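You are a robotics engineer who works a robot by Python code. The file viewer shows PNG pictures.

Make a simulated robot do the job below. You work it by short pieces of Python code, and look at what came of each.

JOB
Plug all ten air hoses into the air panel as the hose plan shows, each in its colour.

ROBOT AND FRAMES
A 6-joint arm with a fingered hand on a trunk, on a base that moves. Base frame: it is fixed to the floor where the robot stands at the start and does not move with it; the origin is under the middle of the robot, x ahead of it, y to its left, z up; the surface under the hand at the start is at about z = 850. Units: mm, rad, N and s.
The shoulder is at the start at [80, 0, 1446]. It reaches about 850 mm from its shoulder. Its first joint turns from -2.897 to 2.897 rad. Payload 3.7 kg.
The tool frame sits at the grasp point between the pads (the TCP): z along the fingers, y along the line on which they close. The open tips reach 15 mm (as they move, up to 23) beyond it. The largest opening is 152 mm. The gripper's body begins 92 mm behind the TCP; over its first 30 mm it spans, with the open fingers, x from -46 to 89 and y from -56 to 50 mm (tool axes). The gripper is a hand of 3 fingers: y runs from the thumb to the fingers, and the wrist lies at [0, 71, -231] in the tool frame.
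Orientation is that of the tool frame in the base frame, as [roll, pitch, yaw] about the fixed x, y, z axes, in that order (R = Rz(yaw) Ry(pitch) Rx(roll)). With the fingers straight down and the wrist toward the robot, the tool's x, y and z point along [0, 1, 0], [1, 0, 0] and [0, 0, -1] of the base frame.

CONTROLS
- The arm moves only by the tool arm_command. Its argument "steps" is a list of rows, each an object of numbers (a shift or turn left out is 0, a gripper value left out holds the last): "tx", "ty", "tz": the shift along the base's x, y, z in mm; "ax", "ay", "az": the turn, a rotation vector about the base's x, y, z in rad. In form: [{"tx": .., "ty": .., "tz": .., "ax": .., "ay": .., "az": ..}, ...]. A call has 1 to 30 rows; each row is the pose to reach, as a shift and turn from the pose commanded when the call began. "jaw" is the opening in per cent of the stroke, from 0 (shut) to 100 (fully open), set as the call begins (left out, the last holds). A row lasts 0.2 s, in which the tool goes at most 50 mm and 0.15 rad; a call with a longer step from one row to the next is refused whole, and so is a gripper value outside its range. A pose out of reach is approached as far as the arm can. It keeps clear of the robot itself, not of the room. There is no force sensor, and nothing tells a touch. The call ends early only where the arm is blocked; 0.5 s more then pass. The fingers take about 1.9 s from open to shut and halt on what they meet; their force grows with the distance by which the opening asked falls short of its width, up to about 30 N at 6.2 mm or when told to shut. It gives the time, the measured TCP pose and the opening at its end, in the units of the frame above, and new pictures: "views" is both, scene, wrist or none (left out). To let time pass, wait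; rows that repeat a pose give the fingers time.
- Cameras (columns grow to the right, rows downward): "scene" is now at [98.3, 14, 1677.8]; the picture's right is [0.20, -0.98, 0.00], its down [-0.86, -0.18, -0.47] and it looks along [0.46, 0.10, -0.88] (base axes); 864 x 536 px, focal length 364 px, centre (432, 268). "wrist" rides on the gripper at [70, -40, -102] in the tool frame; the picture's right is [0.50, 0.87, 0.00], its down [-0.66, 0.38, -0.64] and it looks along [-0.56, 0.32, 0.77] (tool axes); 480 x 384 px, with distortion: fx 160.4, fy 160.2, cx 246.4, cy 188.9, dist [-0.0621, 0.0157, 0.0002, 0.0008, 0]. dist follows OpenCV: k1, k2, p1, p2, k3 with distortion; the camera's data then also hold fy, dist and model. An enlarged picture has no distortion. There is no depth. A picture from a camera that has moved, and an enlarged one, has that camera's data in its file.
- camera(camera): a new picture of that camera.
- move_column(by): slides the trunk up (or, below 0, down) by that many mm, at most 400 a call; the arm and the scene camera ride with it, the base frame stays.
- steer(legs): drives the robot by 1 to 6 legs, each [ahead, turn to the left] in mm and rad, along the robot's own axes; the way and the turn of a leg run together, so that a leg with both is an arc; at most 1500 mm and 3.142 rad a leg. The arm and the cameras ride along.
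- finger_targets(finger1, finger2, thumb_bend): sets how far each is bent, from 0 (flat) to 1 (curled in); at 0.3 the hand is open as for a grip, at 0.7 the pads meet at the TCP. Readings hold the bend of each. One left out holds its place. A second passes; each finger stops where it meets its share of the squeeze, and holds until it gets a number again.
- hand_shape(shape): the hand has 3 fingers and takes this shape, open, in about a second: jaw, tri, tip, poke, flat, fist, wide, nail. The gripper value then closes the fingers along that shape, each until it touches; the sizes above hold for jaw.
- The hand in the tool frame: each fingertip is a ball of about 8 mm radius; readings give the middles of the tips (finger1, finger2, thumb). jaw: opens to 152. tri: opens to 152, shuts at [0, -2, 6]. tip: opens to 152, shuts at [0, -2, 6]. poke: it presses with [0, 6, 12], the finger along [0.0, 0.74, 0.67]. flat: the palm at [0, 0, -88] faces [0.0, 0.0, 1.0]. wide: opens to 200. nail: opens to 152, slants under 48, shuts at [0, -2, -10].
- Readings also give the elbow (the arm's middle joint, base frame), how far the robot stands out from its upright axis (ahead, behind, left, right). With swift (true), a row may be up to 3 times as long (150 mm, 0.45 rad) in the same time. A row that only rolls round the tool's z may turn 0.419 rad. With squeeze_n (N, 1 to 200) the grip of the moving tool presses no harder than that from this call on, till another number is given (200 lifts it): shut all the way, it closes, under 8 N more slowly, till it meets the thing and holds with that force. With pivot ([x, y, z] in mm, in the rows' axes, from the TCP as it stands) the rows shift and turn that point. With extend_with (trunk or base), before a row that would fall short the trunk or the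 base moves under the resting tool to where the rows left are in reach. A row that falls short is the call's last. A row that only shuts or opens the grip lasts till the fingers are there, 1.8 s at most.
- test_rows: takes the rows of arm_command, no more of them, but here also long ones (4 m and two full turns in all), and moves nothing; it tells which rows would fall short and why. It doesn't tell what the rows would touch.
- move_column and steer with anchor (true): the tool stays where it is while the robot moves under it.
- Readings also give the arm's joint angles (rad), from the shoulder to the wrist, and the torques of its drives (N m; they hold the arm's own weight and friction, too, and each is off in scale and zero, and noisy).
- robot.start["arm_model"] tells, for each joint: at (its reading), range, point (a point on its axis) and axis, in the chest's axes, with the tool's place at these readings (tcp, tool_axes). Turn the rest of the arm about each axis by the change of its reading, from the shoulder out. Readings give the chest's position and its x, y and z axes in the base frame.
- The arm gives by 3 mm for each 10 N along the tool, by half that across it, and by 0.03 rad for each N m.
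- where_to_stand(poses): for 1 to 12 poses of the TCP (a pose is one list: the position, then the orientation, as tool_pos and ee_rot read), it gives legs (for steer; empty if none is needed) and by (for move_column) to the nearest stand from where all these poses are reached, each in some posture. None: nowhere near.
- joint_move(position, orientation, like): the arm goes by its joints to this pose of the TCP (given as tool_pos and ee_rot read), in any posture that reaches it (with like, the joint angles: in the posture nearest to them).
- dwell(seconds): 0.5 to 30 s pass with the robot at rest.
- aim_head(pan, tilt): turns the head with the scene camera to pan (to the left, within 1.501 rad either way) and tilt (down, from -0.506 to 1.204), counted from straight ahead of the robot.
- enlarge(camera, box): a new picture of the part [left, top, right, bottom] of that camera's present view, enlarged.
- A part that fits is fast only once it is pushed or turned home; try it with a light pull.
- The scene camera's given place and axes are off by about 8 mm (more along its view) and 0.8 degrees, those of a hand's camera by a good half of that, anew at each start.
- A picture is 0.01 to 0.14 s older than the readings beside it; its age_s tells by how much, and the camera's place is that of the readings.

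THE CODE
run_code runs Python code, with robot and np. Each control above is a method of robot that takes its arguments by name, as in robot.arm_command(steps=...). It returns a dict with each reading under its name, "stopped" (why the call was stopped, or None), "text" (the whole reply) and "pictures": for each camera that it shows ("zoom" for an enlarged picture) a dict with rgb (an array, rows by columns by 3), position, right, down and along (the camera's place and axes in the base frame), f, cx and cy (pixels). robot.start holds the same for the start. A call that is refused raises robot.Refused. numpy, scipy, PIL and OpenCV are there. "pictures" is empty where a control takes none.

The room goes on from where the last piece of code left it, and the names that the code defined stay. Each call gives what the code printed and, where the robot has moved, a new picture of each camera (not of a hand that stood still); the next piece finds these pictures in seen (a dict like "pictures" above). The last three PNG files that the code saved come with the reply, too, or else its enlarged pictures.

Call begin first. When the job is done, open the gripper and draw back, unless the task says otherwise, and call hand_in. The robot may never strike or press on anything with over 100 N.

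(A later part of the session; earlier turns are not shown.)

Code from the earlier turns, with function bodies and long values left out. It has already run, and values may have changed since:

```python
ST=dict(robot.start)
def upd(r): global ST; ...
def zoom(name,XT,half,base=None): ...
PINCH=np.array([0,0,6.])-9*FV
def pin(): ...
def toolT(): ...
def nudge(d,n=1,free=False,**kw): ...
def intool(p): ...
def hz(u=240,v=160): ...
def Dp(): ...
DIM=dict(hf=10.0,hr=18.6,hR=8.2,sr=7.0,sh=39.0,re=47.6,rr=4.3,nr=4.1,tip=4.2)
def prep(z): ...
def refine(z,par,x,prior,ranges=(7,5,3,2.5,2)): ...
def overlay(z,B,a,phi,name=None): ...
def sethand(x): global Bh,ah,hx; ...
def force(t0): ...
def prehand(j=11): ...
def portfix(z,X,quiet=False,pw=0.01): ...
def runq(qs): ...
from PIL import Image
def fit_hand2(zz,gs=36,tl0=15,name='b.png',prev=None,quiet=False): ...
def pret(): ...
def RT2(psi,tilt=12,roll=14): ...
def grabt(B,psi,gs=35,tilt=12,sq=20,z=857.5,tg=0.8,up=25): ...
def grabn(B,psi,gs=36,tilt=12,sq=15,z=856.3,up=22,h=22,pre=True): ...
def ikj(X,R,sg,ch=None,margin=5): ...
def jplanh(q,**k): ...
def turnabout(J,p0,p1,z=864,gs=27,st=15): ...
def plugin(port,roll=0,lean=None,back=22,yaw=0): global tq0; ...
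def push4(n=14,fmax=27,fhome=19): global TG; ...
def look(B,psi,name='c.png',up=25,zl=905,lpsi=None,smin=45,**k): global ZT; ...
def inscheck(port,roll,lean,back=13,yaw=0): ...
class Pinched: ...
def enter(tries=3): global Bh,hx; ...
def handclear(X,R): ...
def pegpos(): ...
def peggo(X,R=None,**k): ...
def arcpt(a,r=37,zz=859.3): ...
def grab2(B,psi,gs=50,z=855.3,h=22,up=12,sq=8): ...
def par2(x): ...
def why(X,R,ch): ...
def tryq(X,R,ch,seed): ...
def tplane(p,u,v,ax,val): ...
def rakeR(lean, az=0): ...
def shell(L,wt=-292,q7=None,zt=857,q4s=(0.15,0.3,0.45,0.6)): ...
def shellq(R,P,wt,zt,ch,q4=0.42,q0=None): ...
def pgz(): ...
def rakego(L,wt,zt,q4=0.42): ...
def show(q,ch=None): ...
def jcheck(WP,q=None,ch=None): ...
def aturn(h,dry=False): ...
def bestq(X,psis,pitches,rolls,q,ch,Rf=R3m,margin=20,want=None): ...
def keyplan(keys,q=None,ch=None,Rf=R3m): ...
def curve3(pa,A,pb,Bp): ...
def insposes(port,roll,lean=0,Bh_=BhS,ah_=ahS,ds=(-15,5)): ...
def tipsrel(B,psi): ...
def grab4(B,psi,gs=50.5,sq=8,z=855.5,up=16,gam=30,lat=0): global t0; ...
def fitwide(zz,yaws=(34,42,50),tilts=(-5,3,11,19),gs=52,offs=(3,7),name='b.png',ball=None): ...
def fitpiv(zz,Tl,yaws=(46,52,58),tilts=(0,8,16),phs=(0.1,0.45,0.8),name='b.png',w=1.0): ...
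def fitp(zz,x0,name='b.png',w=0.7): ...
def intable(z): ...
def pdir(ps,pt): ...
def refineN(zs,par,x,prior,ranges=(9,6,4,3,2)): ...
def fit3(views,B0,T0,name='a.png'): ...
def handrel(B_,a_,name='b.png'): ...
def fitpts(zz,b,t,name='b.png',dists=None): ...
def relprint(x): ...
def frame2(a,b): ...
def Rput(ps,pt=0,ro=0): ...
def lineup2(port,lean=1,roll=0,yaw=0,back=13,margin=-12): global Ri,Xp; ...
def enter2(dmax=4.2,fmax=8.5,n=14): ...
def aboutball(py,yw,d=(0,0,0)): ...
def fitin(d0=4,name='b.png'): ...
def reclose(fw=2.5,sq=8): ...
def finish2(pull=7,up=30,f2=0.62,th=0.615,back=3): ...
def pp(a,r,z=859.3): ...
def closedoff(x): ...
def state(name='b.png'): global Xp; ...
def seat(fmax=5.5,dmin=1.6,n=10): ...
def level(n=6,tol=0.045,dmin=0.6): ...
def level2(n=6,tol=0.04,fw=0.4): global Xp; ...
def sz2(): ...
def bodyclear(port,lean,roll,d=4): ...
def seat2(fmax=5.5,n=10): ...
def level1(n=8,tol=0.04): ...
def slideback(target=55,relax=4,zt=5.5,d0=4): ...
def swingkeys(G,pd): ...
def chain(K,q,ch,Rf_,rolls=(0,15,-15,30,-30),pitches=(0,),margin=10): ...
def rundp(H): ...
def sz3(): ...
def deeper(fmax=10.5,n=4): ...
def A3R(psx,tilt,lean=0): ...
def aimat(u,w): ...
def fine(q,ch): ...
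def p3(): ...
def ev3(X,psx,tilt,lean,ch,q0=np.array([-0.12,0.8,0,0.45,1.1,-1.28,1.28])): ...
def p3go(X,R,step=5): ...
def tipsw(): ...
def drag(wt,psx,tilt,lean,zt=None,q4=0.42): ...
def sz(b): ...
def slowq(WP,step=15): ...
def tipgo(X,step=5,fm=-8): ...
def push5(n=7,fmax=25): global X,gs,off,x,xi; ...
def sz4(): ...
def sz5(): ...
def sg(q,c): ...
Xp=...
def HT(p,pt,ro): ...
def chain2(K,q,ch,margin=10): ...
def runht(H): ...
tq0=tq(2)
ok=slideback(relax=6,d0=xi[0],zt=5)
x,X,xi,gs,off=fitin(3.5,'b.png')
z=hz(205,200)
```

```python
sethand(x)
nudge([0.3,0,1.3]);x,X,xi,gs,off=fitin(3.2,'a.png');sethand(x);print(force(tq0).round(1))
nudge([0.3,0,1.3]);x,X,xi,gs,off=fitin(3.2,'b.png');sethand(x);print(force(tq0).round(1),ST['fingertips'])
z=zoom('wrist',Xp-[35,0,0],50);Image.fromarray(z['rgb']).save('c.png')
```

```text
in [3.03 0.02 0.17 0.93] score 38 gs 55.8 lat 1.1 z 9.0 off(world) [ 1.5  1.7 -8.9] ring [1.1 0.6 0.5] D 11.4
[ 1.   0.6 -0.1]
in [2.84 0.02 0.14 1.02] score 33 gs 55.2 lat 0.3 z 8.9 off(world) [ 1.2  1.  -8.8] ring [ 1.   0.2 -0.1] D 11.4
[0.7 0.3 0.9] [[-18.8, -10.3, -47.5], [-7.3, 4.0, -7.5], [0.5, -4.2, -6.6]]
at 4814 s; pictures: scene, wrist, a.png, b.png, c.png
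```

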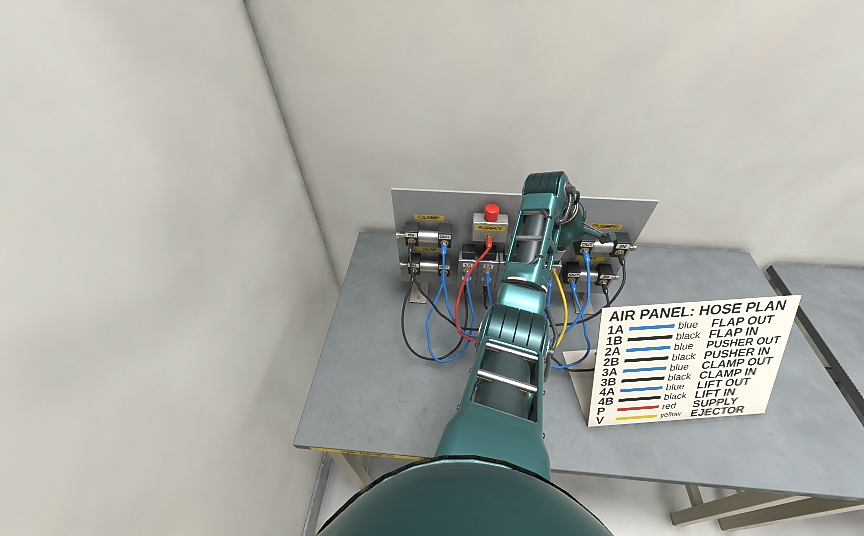

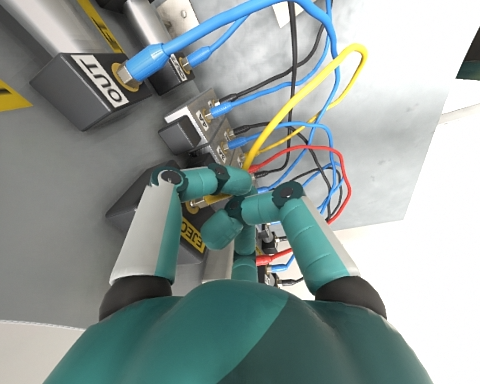

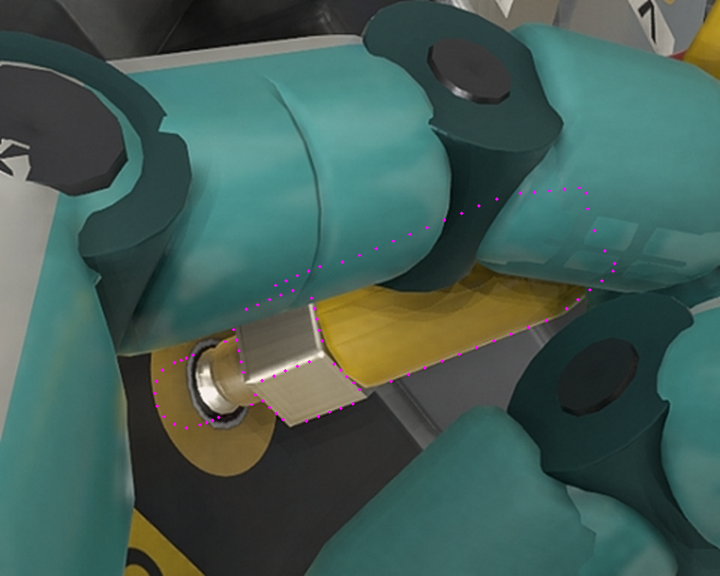

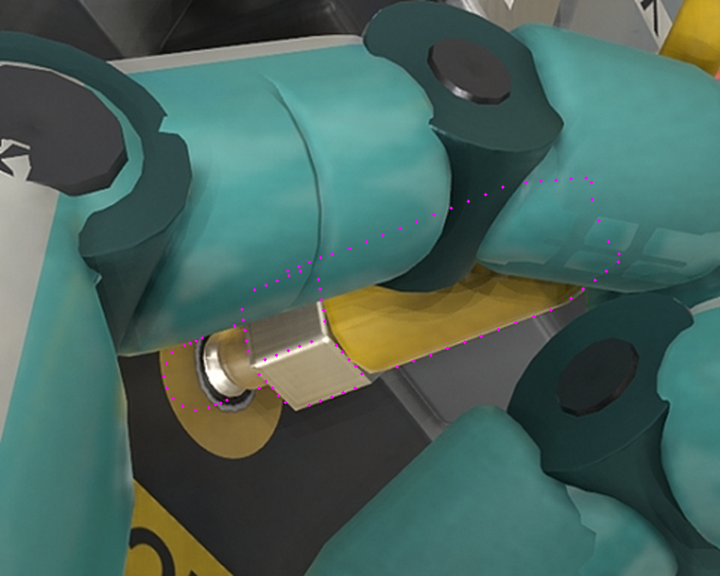

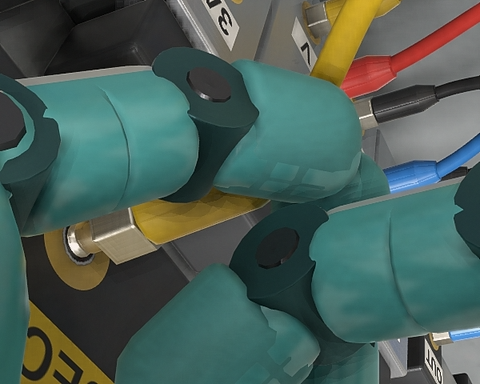

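```python
x,X,xi=level2(n=5,tol=0.045,fw=0.5);print(ST['fingertips'])
z=zoom('wrist',Xp-[35,0,0],50);Image.fromarray(z['rgb']).save('c.png')
```

```text
in [3.08 0.01 0.15 1.98] score 34 gs 55.1 lat 0.6 z 9.7 off(world) [ 1.4  1.3 -9.6] ring [ 0.8 -0.  -0.3] D 11.4
in [3.02 0.   0.15 0.93] score 31 gs 53.3 lat 0.3 z 11.8 off(world) [  1.8   1.2 -11.7] ring [-0.1 -0.4 -0.6] D 11.4
[ 1.  0. -1.]
in [ 3.14 -0.    0.16  1.97] score 30 gs 53.1 lat 0.4 z 12.1 off(world) [  1.9   1.3 -12. ] ring [ 0.2 -0.5  1. ] D 11.4
[2. 0. 0.]
in [ 3.08 -0.    0.13  1.99] score 30 gs 53.7 lat 0.9 z 13.1 off(world) [  1.8   1.9 -13. ] ring [ 1.4 -0.   0.6] D 11.4
[2. 1. 1.]
in [2.94 0.04 0.1  0.98] score 20 gs 51.9 lat -0.8 z 13.5 off(world) [  1.4   0.3 -13.5] ring [ 0.   0.3 -0. ] D 11.4
[-0.  0. -1.]
in [ 3.57 -0.    0.15  2.03] score 21 gs 52.4 lat 1.4 z 16.9 off(world) [  2.5   2.7 -16.8] ring [1.2 1.7 0.7] D 11.4
[-1.  0.  0.]
[[-18.8, -10.3, -47.5], [-7.3, 4.0, -7.5], [0.5, -4.2, -6.6]]
at 4817 s; pictures: scene, wrist, b.png, c.png
```

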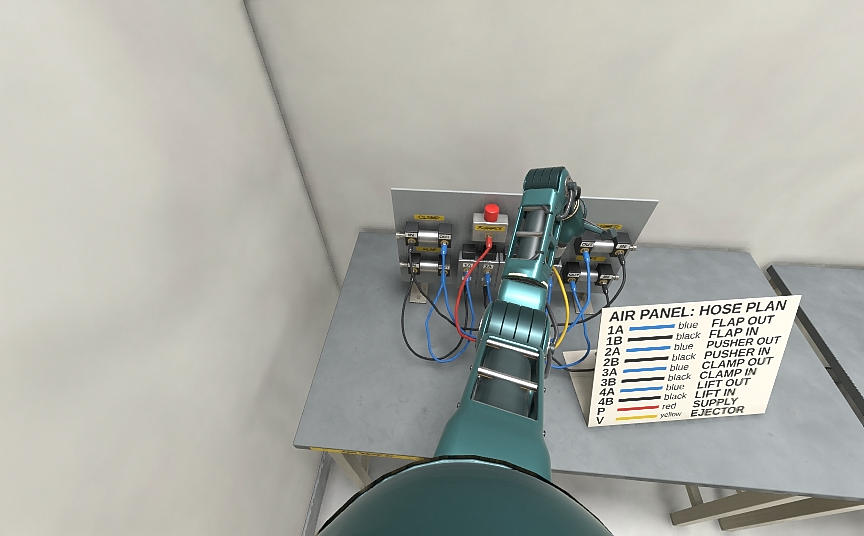

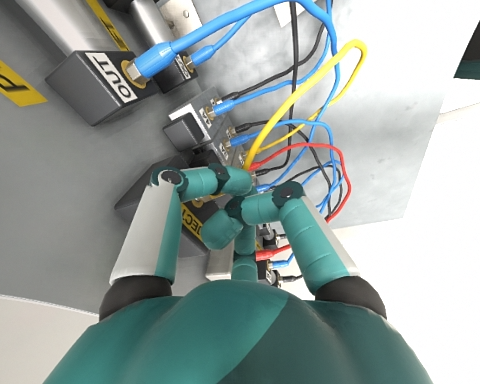

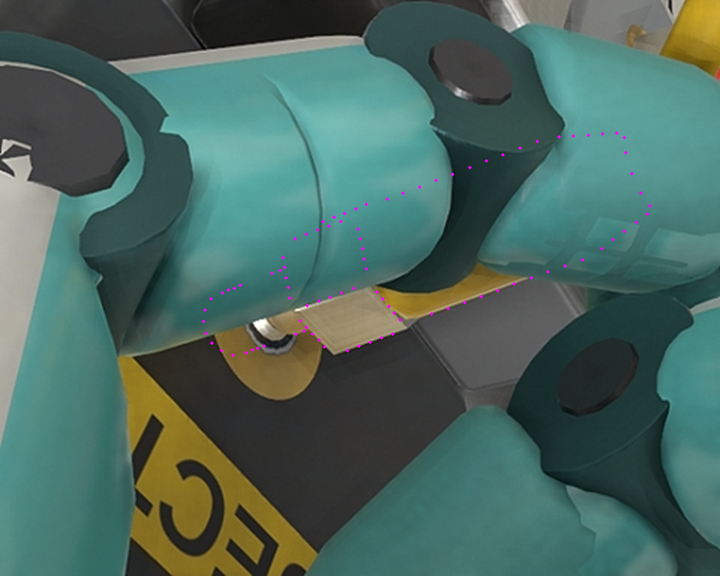

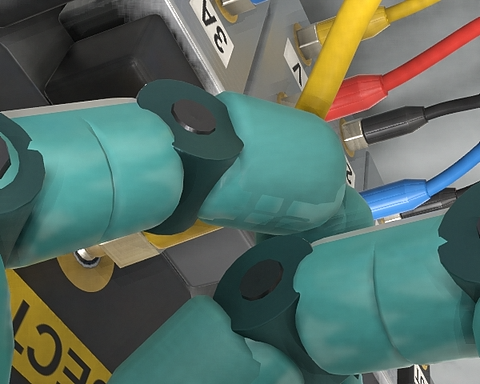

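```python
print(PINCH,DIM,Xp,pin(),toolT())
```

```text
[ -6.   -3.5 -10. ] {'hf': 10.0, 'hr': 19.0, 'hR': 7.45, 'sr': 6.48, 'sh': 39.6, 're': 47.7, 'rr': 4.1, 'nr': 3.5, 'tip': 3.85} [ 617.672  152.458 1133.536] (array([ 571.992,  150.459, 1146.599]), array([[-0.801, -0.592,  0.087],
       [-0.595,  0.804,  0.   ],
       [-0.07 , -0.052, -0.996]])) (array([ 565.984,  149.706, 1136.036]), array([[-0.801, -0.592,  0.087],
       [-0.595,  0.804,  0.   ],
       [-0.07 , -0.052, -0.996]]))
at 4817 s; pictures: none, as the robot has not moved
```

```python
nudge([0,0,3],2);prehand(14)
z=zoom('wrist',Xp-[35,0,0],50);Image.fromarray(z['rgb']).save('c.png')
z=zoom('wrist',Xp-[25,0,0],30);Image.fromarray(z['rgb']).save('a.png');print(pin()[0])
```

```text
32.2 4821.6 27.5 [1.0, 0.71, 0.56] [[-19.0, -11.8, -46.4], [-15.6, 9.3, -9.7], [0.0, -18.9, -10.2]]
[ 571.992  150.459 1149.599]
at 4822 s; pictures: scene, wrist, c.png, a.png
```

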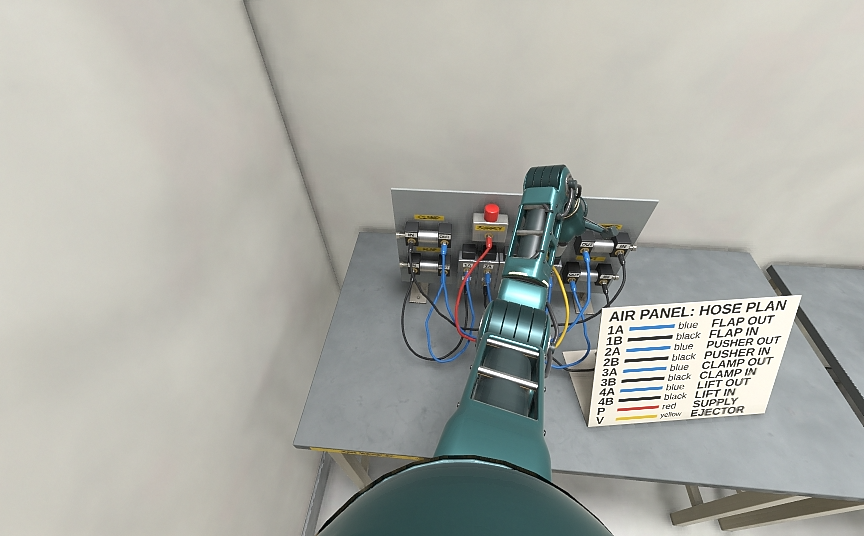

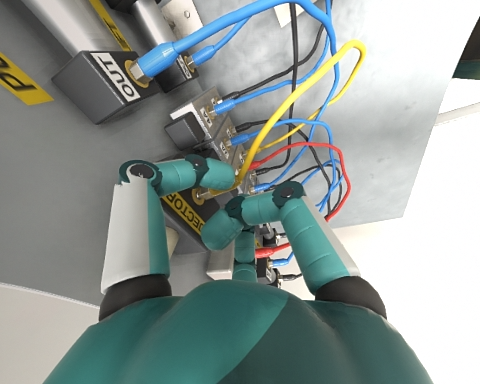

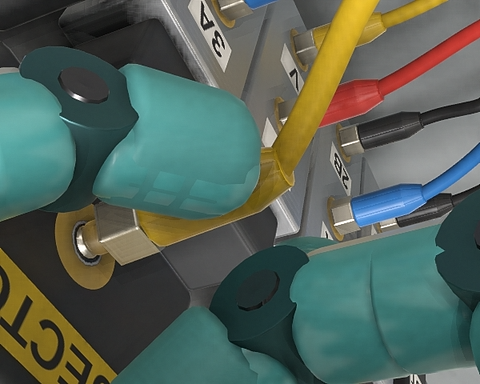

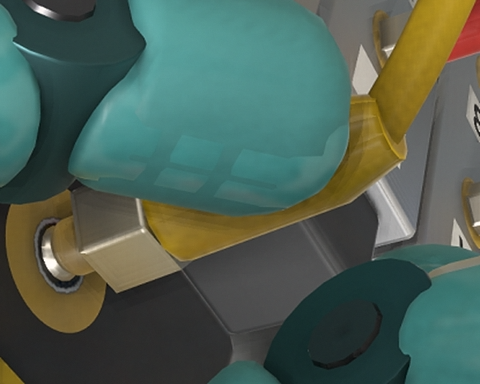

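```python
def fitfree(u=220,v=186,d0=3,name='b.png',t0_=0.15):
    z=hz(u,v);p,R=toolT();zz=prep(intool(z));X=portfix(z,Xp)
    if X is None: X=Xp
    def par2(x):
        a=R.T@np.array([1,x[1],x[2]]);a/=np.linalg.norm(a);return R.T@(X+[x[0],x[4],x[5]]-p),a,x[3],DIM
    best=None
    for dd in (d0,d0-2,d0+2):
      for ph in (0,0.35,0.7):
        x,s,wt=refine(zz,par2,np.array([dd,0,t0_,ph,0,0]),lambda x:np.r_[x[1]/0.1,(x[2]-t0_)/0.1,x[4]/0.3,x[5]/0.3],(9,6,4,3,2))
        if best is None or s>best[1]: best=(x,s)
    B_,a_,ph_,_=par2(best[0]);Image.fromarray(overlay(zz,B_,a_,ph_)).resize((720,576)).save(name)
    print('free',best[0].round(2),round(best[1]))
    xx=np.r_[B_,np.arctan2(-a_[1],-a_[0]),np.arcsin(a_[2]),ph_];closedoff(xx)
    t=np.array(ST['fingertips']);M=(t[1]+t[2])/2;Q=B_+a_*((M-B_)@a_);print('gs',((B_-M)@a_).round(1),'off world',(R@(Q-M)).round(1))
    return xx,X,best[0]
xx,X,xf=fitfree()
```

```text
ring [ 618.3  153.9 1134.1] 37
free [ 2.8   0.04  0.1   1.01 -0.    0.09] 41
closed gs 46.5 off [-1.   1.1 19.8] world [  1.9   1.5 -19.8]
gs 45.3 off world [  1.9   1.6 -19.9]
at 4822 s; pictures: b.png
```

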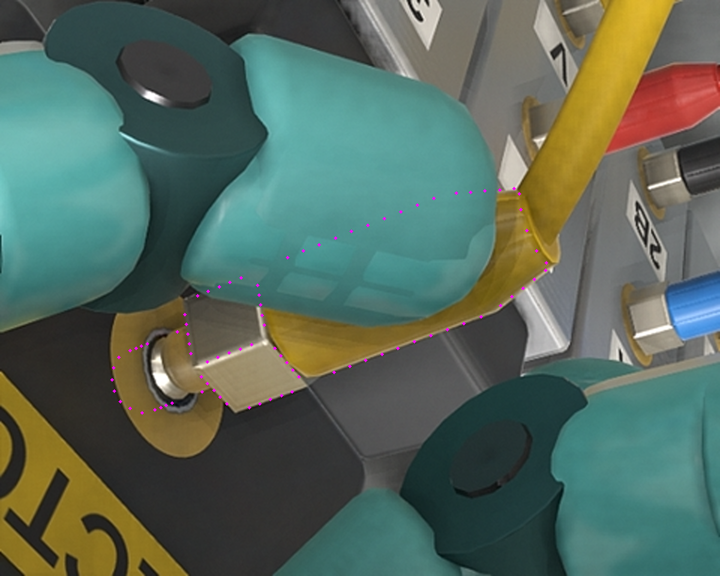

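```python
nudge([3,1.0,-9],4);upd(robot.dwell(seconds=0.5));xx,X,xf=fitfree(216,190,name='a.png',t0_=0.12)
print(force(tq0).round(1))
```

```text
ring [ 618.2  153.4 1134.3] 41
free [ 2.96  0.03  0.1   1.   -0.09 -0.01] 48
closed gs 44.3 off [-0.3  0.2 10.6] world [  1.    0.3 -10.6]
gs 43.1 off world [  1.    0.5 -10.7]
[ 0.  -0.8 -0.9]
at 4823 s; pictures: scene, wrist, a.png
```

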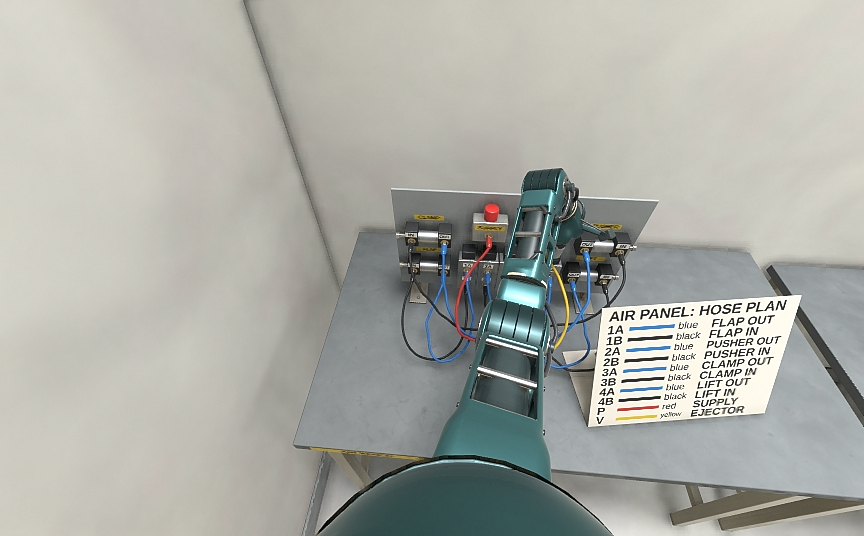

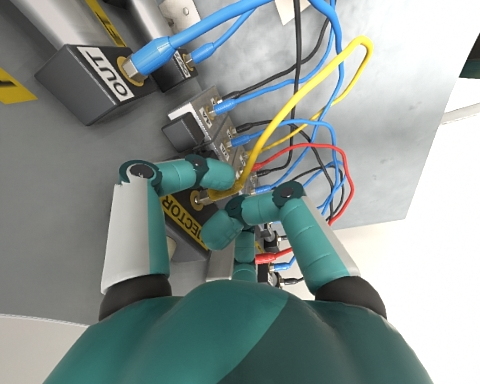

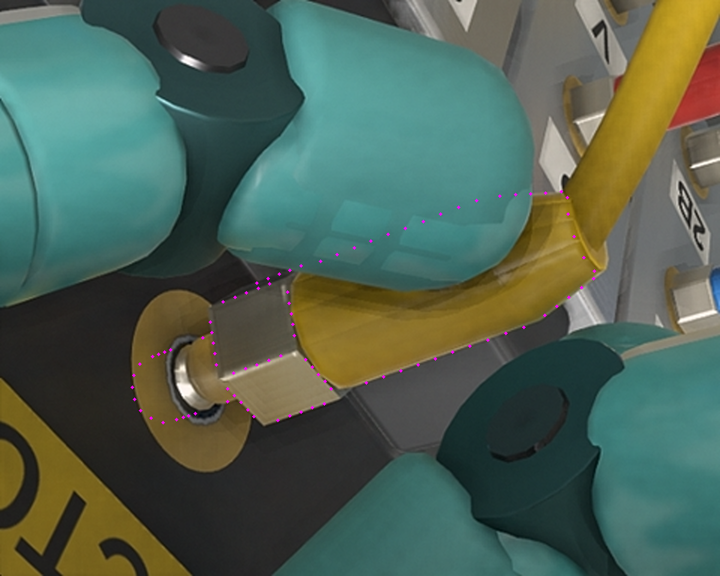

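```python
nudge([0.6,0.0,-7.2],4);upd(robot.dwell(seconds=0.5));xx,X,xf=fitfree(214,194,name='a.png',t0_=0.11)
print(force(tq0).round(1))
```

```text
ring [ 617.6  153.7 1134.2] 49
free [ 2.98  0.02  0.12 -0.03 -0.12  0.27] 48
closed gs 43.8 off [-0.7  0.7  3.9] world [ 0.4  1.  -3.9]
gs 42.6 off world [ 0.4  1.1 -4. ]
[-0.5 -0.1  0.2]
at 4825 s; pictures: scene, wrist, a.png
```

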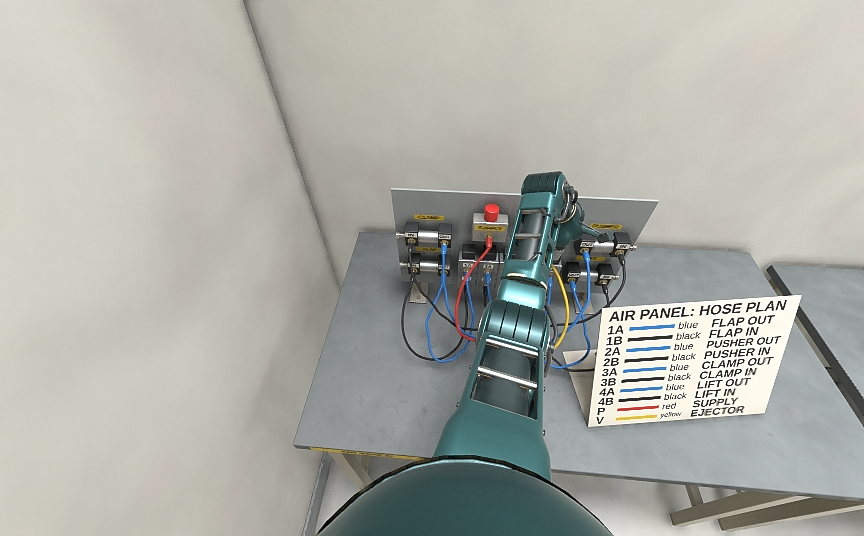

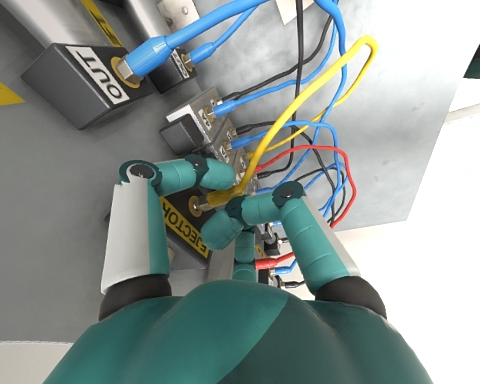

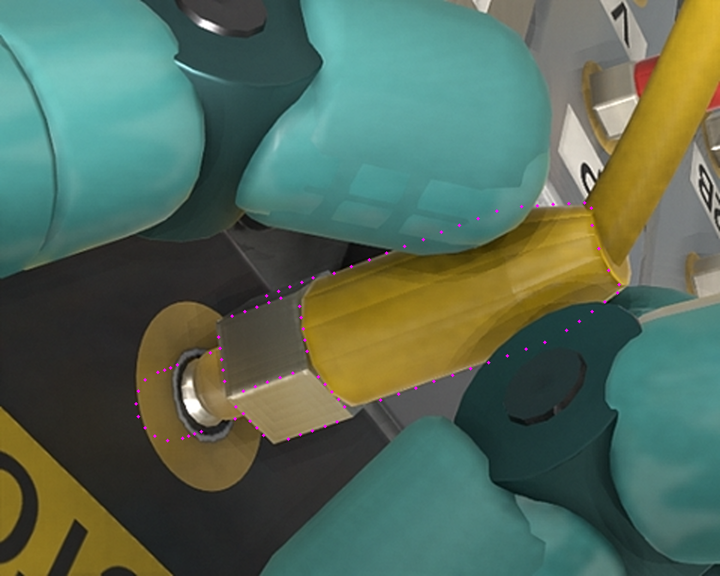

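```python
nudge([0.5,0.6,-1.3],2);reclose(fw=0.1,sq=12);sethand(xx)
xx,X,xf=fitfree(212,194,name='a.png',t0_=0.11);sethand(xx);Xp=X.copy();print(force(tq0).round(1),Dp())
```

```text
23.2 4826.9 3.4 [0.79, 0.73, 0.6] [[-1.4, -1.0, -14.2], [-12.2, 6.9, -10.3], [-0.3, -13.0, -9.9]]
22.8 4831.5 0.1 [0.79, 0.72, 0.6] [[-1.0, -0.2, -14.0], [-12.2, 6.4, -9.2], [-0.3, -13.0, -9.9]]
ring [ 620.5  153.5 1134. ] 43
free [ 2.27  0.    0.27 -0.04 -0.11  0.35] 51
closed gs 44.6 off [-2.  -0.2  9.6] world [ 2.5  1.1 -9.4]
gs 45.5 off world [ 2.5  0.9 -9.3]
[ 3.7  0.  -0.9] 22.8
at 4832 s; pictures: scene, wrist, a.png
```

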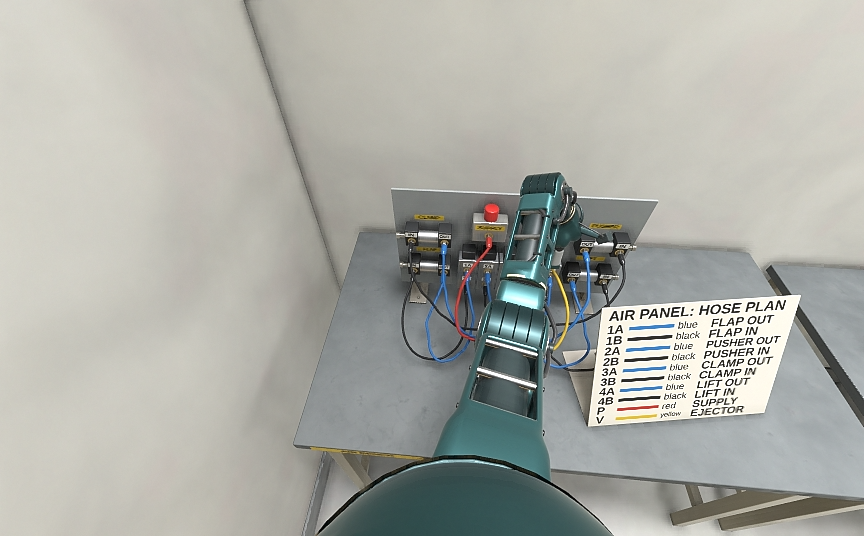

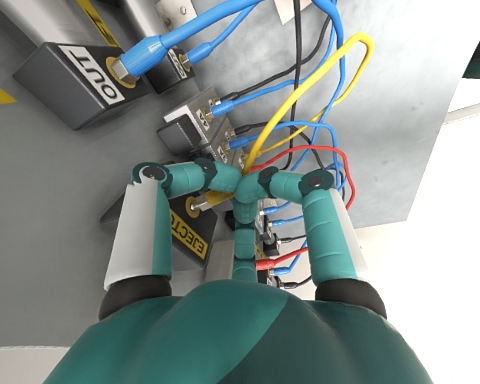

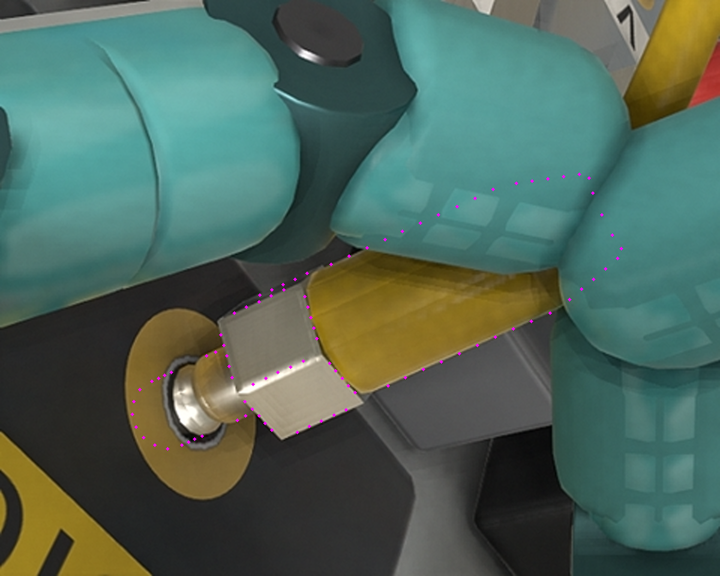

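```python
for i in range(4):
    nudge([0.1,0,1.4]);xx,X,xf=fitfree(212,194,name='a.png',t0_=max(0.1,xf[2]-0.03),d0=xf[0]);sethand(xx);print(force(tq0).round(1),Dp())
    if xf[0]<1.2: break
```

```text
ring [ 620.7  153.6 1135.2] 43
free [ 2.59 -0.01  0.29  0.94 -0.08  0.37] 49
closed gs 44.7 off [-2.8  0.2 10.6] world [  3.    1.8 -10.3]
gs 45.7 off world [  3.    1.7 -10.3]
[ 4.4 -0.2  0.3] 22.8
ring [ 621.3  153.4 1134.7] 41
free [ 2.27 -0.    0.23 -0.03 -0.06  0.26] 48
closed gs 45.0 off [-1.9  0.2 10. ] world [ 2.2  1.3 -9.8]
gs 46.0 off world [ 2.2  1.1 -9.7]
[ 3.7  0.7 -0.1] 22.8
ring [ 621.7  153.9 1135.1] 41
free [ 2.25  0.    0.2   1.   -0.17  0.15] 49
closed gs 45.3 off [-1.7  0.4 10.1] world [ 2.   1.3 -9.9]
gs 46.3 off world [ 2.   1.2 -9.8]
[ 5.3 -1.2 -0.3] 22.8
ring [ 621.8  153.9 1136. ] 39
free [ 2.3   0.01  0.19 -0.04 -0.07  0.2 ] 47
closed gs 45.4 off [-1.7  0.5 10.2] world [  1.9   1.4 -10. ]
gs 46.4 off world [ 1.9  1.2 -9.9]
[5.9 0.4 0.7] 22.8
at 4833 s; pictures: scene, wrist, a.png
```

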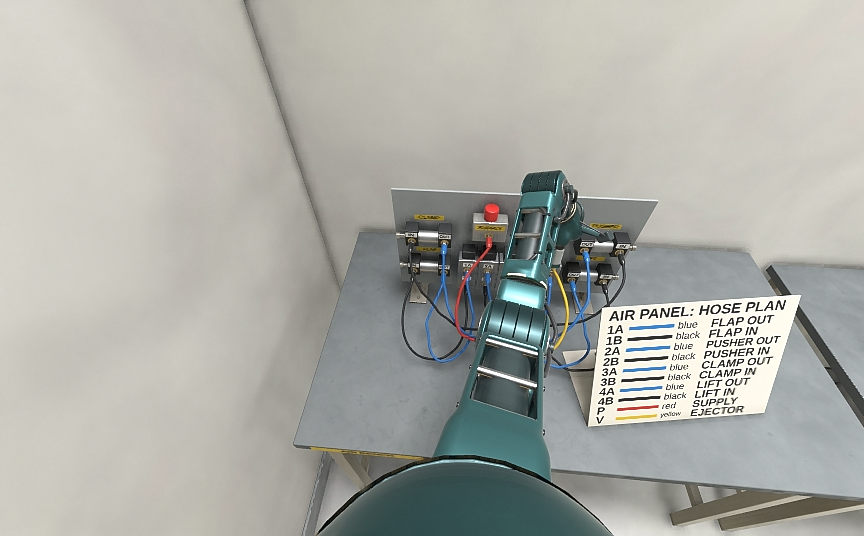

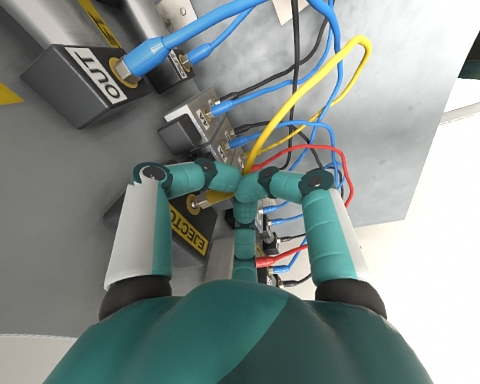

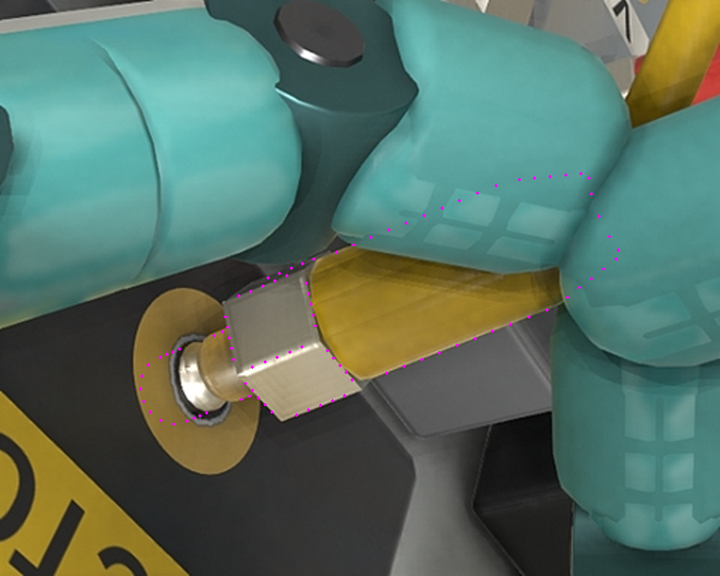

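```python
for i in range(6):
    F=force(tq0)
    nudge([0.5 if F[0]<5 else 0.1,0,1.4]);xx,X,xf=fitfree(212,194,name='a.png',t0_=max(0.0,xf[2]-0.03),d0=xf[0]);sethand(xx);print(force(tq0).round(1),Dp())
    if xf[0]<1.2 or xf[2]<0.03: break
```

```text
ring [ 622.   154.  1135.5] 37
free [ 2.75  0.    0.16 -0.03 -0.03  0.21] 46
closed gs 45.9 off [-1.7  1.  10.8] world [  1.8   1.8 -10.7]
gs 46.8 off world [  1.7   1.6 -10.5]
[ 6.8 -0.5 -0.4] 22.8
ring [ 621.8  153.9 1135. ] 36
free [ 2.9   0.01  0.1  -0.04 -0.03  0.13] 41
closed gs 46.1 off [-0.7  0.8  9.9] world [ 1.   1.1 -9.8]
gs 47.1 off world [ 0.9  0.9 -9.6]
[ 4.6  0.  -0.2] 22.8
ring [ 622.   153.3 1134.9] 33
free [ 3.5  -0.02  0.08  0.93 -0.04 -0.05] 38
closed gs 46.5 off [-1.   1.5 10.8] world [  0.9   1.8 -10.7]
gs 47.4 off world [  0.9   1.6 -10.5]
[ 4.9 -0.1  0.4] 22.8
ring [ 622.3  153.1 1135.6] 32
free [ 3.57 -0.01  0.06  0.93 -0.   -0.03] 38
closed gs 46.5 off [-0.7  1.4 10.3] world [  0.6   1.5 -10.3]
gs 47.5 off world [  0.6   1.3 -10. ]
[5.1 0.5 0.7] 22.8
ring [ 622.   153.1 1134.8] 30
free [ 3.68 -0.   -0.    0.94  0.06  0.02] 36
closed gs 46.8 off [0.1 1.3 9.7] world [-0.   1.  -9.8]
gs 47.7 off world [-0.   0.8 -9.4]
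[5.  0.1 1.1] 22.8
at 4836 s; pictures: scene, wrist, a.png
```

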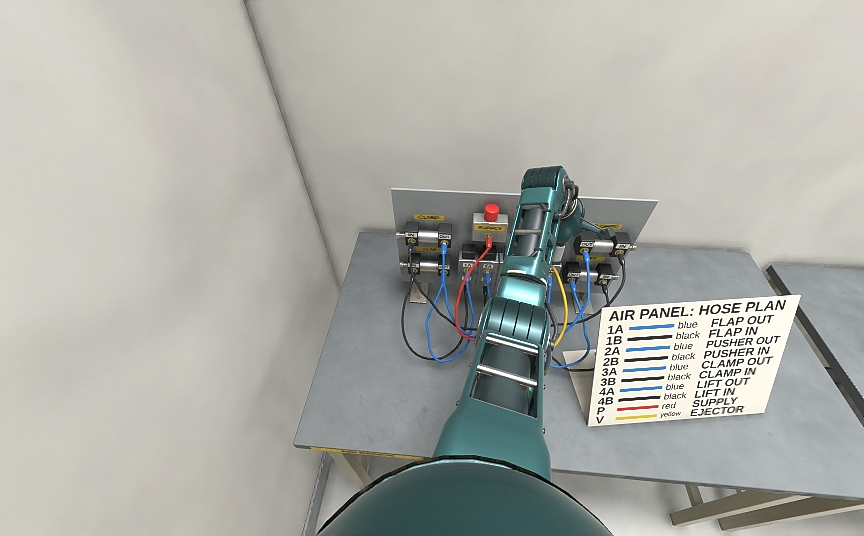

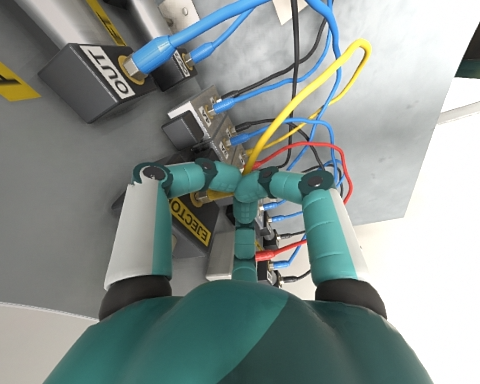

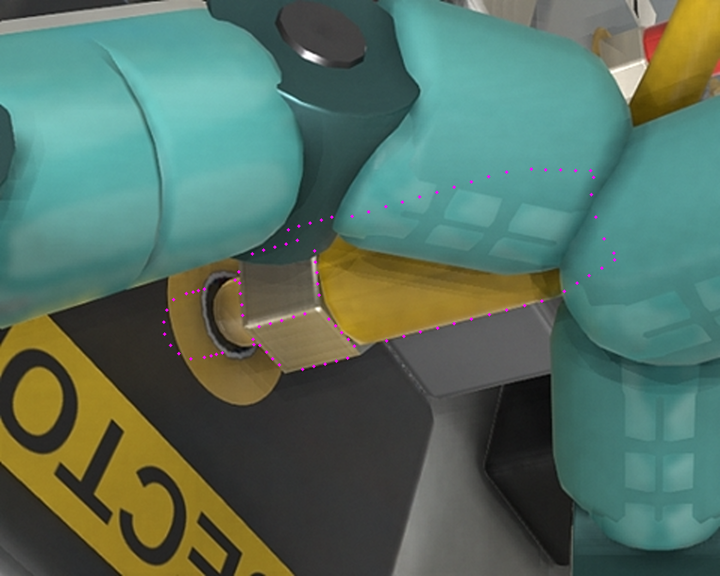

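```python
def step6(du=1.5,name='a.png'):
    global xx,X,xf
    nudge([du,np.clip(46*xf[1]*0.4,-0.7,0.7),np.clip(46*(xf[2]-0.005)*0.5,-0.7,1.0)]);xx,X,xf=fitfree(212,194,name=name,t0_=xf[2],d0=xf[0]+0.5);sethand(xx);F=force(tq0);print(F.round(1),Dp());return F
for i in range(5):
    F=step6()
    if np.linalg.norm(F)>14 or xf[0]<2.5 or abs(xf[2])>0.09 or xf[0]>9: break
```

```text
ring [ 623.4  153.1 1134.7] 30
free [ 3.71  0.    0.   -0.04  0.07  0.12] 35
closed gs 46.7 off [0.1 1.2 9.6] world [ 0.   0.9 -9.6]
gs 47.6 off world [ 0.   0.7 -9.3]
[7.8 0.4 0.1] 22.8
ring [ 623.7  152.9 1135.1] 30
free [ 4.22 -0.    0.01 -0.05  0.04  0.08] 35
closed gs 45.9 off [0.1 1.1 9.7] world [ 0.1  0.9 -9.8]
gs 46.8 off world [ 0.1  0.7 -9.4]
[ 6.9 -0.1  0.9] 22.8
ring [ 624.3  153.2 1134.4] 29
free [ 4.5   0.    0.02 -0.04  0.09  0.15] 35
closed gs 45.2 off [-0.   1.4 10.7] world [  0.2   1.1 -10.7]
gs 46.1 off world [  0.2   0.9 -10.4]
[ 9.3 -0.1 -0.3] 22.8
ring [ 624.4  153.4 1134.8] 30
free [ 4.76  0.01  0.04 -0.04  0.03  0.07] 34
closed gs 43.8 off [-0.2  1.2 11.6] world [  0.4   1.1 -11.6]
gs 44.4 off world [  0.4   0.5 -11.4]
[10.2 -0.3 -0.3] 23.5
ring [ 537.8   85.8 1231. ] 22
free [ 3.25 -0.    0.04 -0.    0.   -0.  ] 1
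closed gs -42.0 off [ 36.1 -56.  -87.1] world [ -3.4 -66.5  87.1]
gs -41.5 off world [ -3.4 -67.1  87.3]
[14.4 -1.1  1.1] 23.5
at 4839 s; pictures: scene, wrist, a.png
```

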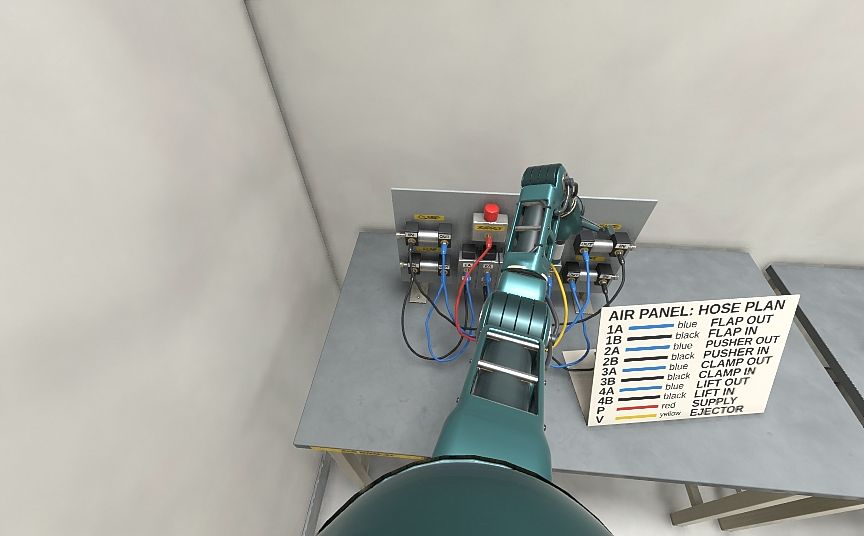

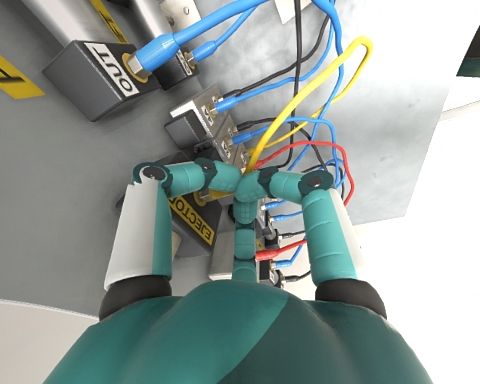

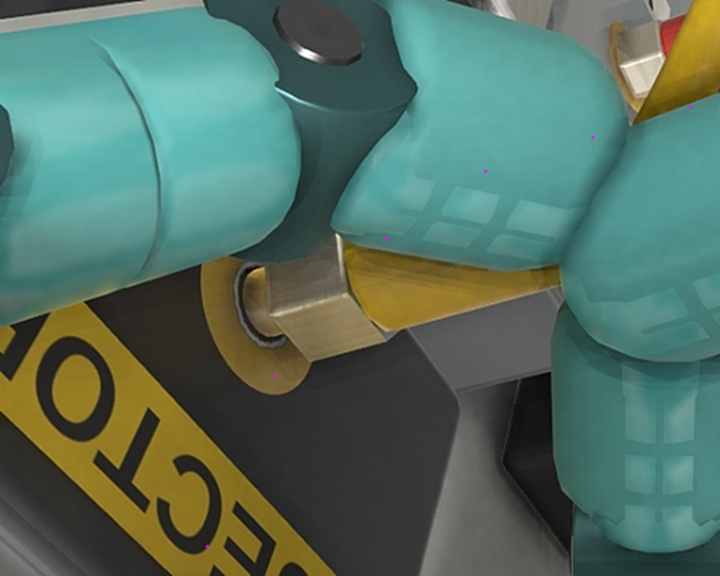

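```python
Xp=np.array([622.,153.3,1134.6])
p,R=toolT();a=R.T@np.array([1,0,0.03]);a/=np.linalg.norm(a);Mc=np.array([-6.9,-4,-9.8]);B=Mc+[0,1,11.5]+43.5*a
sethand(np.r_[B,np.arctan2(-a[1],-a[0]),np.arcsin(a[2]),0]);print(force(tq0).round(1))
def fitfree(u=220,v=186,d0=3,name='b.png',t0_=0.15):
    z=hz(u,v);p,R=toolT();zz=prep(intool(z));X=None
    for du in (0,2.5,-2.5):
        Y=portfix(z,Xp+[du,0,0],True,pw=0.03)
        if Y is not None and np.linalg.norm(Y-Xp)<7: X=Y;break
    if X is None: X=Xp.copy();print('no ring')
    def par2(x):
        a=R.T@np.array([1,x[1],x[2]]);a/=np.linalg.norm(a);return R.T@(X+[x[0],x[4],x[5]]-p),a,x[3],DIM
    best=None
    for dd in (d0,d0-2,d0+2):
      for ph in (0,0.35,0.7):
        x,s,wt=refine(zz,par2,np.array([dd,0,t0_,ph,0,0]),lambda x:np.r_[x[1]/0.1,(x[2]-t0_)/0.1,x[4]/0.3,x[5]/0.3],(9,6,4,3,2))
        if best is None or s>best[1]: best=(x,s)
    B_,a_,ph_,_=par2(best[0]);Image.fromarray(overlay(zz,B_,a_,ph_)).resize((720,576)).save(name)
    xx=np.r_[B_,np.arctan2(-a_[1],-a_[0]),np.arcsin(a_[2]),ph_]
    t=np.array(ST['fingertips']);M=(t[1]+t[2])/2;Q=B_+a_*((M-B_)@a_)
    print('ring',X.round(1),'plug',best[0][:3].round(2),'s',round(best[1]),'gs',((B_-M)@a_).round(1),'off',(R@(Q-M)).round(1),'D',Dp())
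    return xx,X,best[0]
for i in range(3):
    nudge([-2,0,0]);xx,X,xf=fitfree(212,194,name='a.png',t0_=0.04,d0=4.5);print(force(tq0).round(1));Xp=X.copy()
```

```text
[12.2  0.5  0.1]
ring [ 623.6  153.2 1134.6] plug [ 5.16 -0.01  0.03] s 33 gs 44.6 off [  0.3   0.8 -11.7] D 23.5
[8.5 0.1 0.4]
ring [ 621.6  153.  1134.2] plug [ 5.31 -0.01  0.02] s 32 gs 44.8 off [  0.2   0.8 -11.8] D 23.5
[3.9 0.4 0.4]
ring [ 619.5  152.7 1134.1] plug [ 5.22 -0.01  0.01] s 31 gs 44.7 off [  0.1   0.5 -11.5] D 23.5
[ 2.8 -0.2 -0.4]
at 4840 s; pictures: scene, wrist, a.png
```

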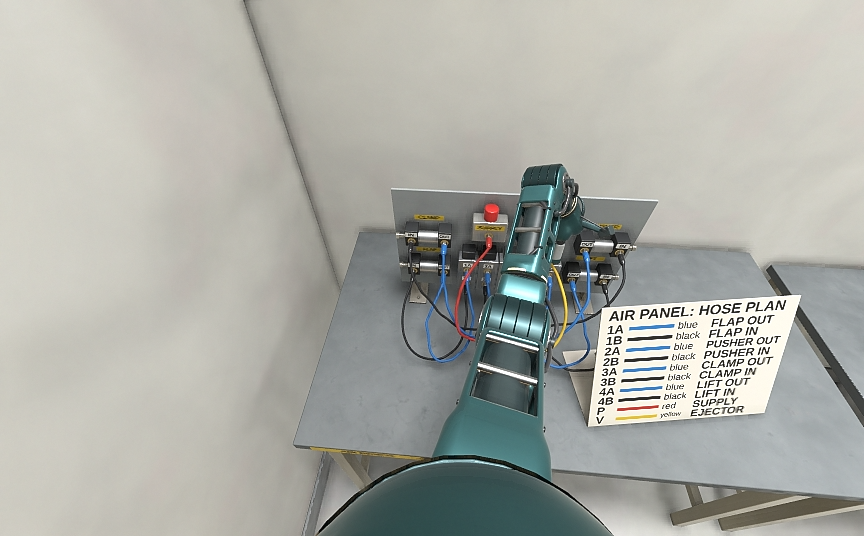

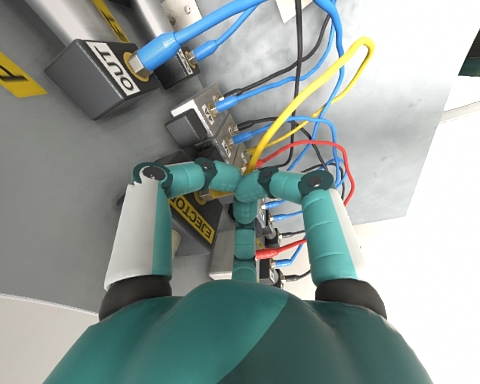

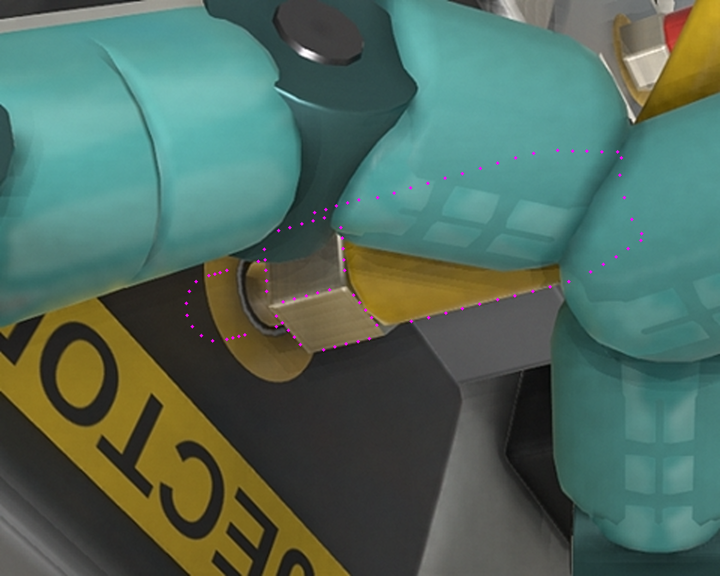

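```python
nudge([-1.2,0,0.5]);
for i in range(3):
    nudge([0,0,1.5]);xx,X,xf=fitfree(212,192,name='a.png',t0_=0.02,d0=4.8);print(force(tq0).round(1))
z=zoom('wrist',Xp-[30,0,0],45);Image.fromarray(z['rgb']).save('c.png')
```

```text
ring [ 618.4  153.  1133.9] plug [ 5.41 -0.02 -0.02] s 27 gs 45.4 off [ -0.3   1.1 -12.2] D 23.5
[1.5 0.4 1.4]
ring [ 618.3  153.  1134.7] plug [ 5.49 -0.02 -0.03] s 28 gs 45.3 off [ -0.3   1.4 -11.6] D 23.9
[1.1 0.4 2.7]
ring [ 616.9  152.9 1133.6] plug [ 6.27 -0.08  0.04] s 22 gs 44.7 off [  1.1   3.6 -18.5] D 22.6
[-0.1 -0.5 -1.1]
at 4842 s; pictures: scene, wrist, a.png, c.png
```

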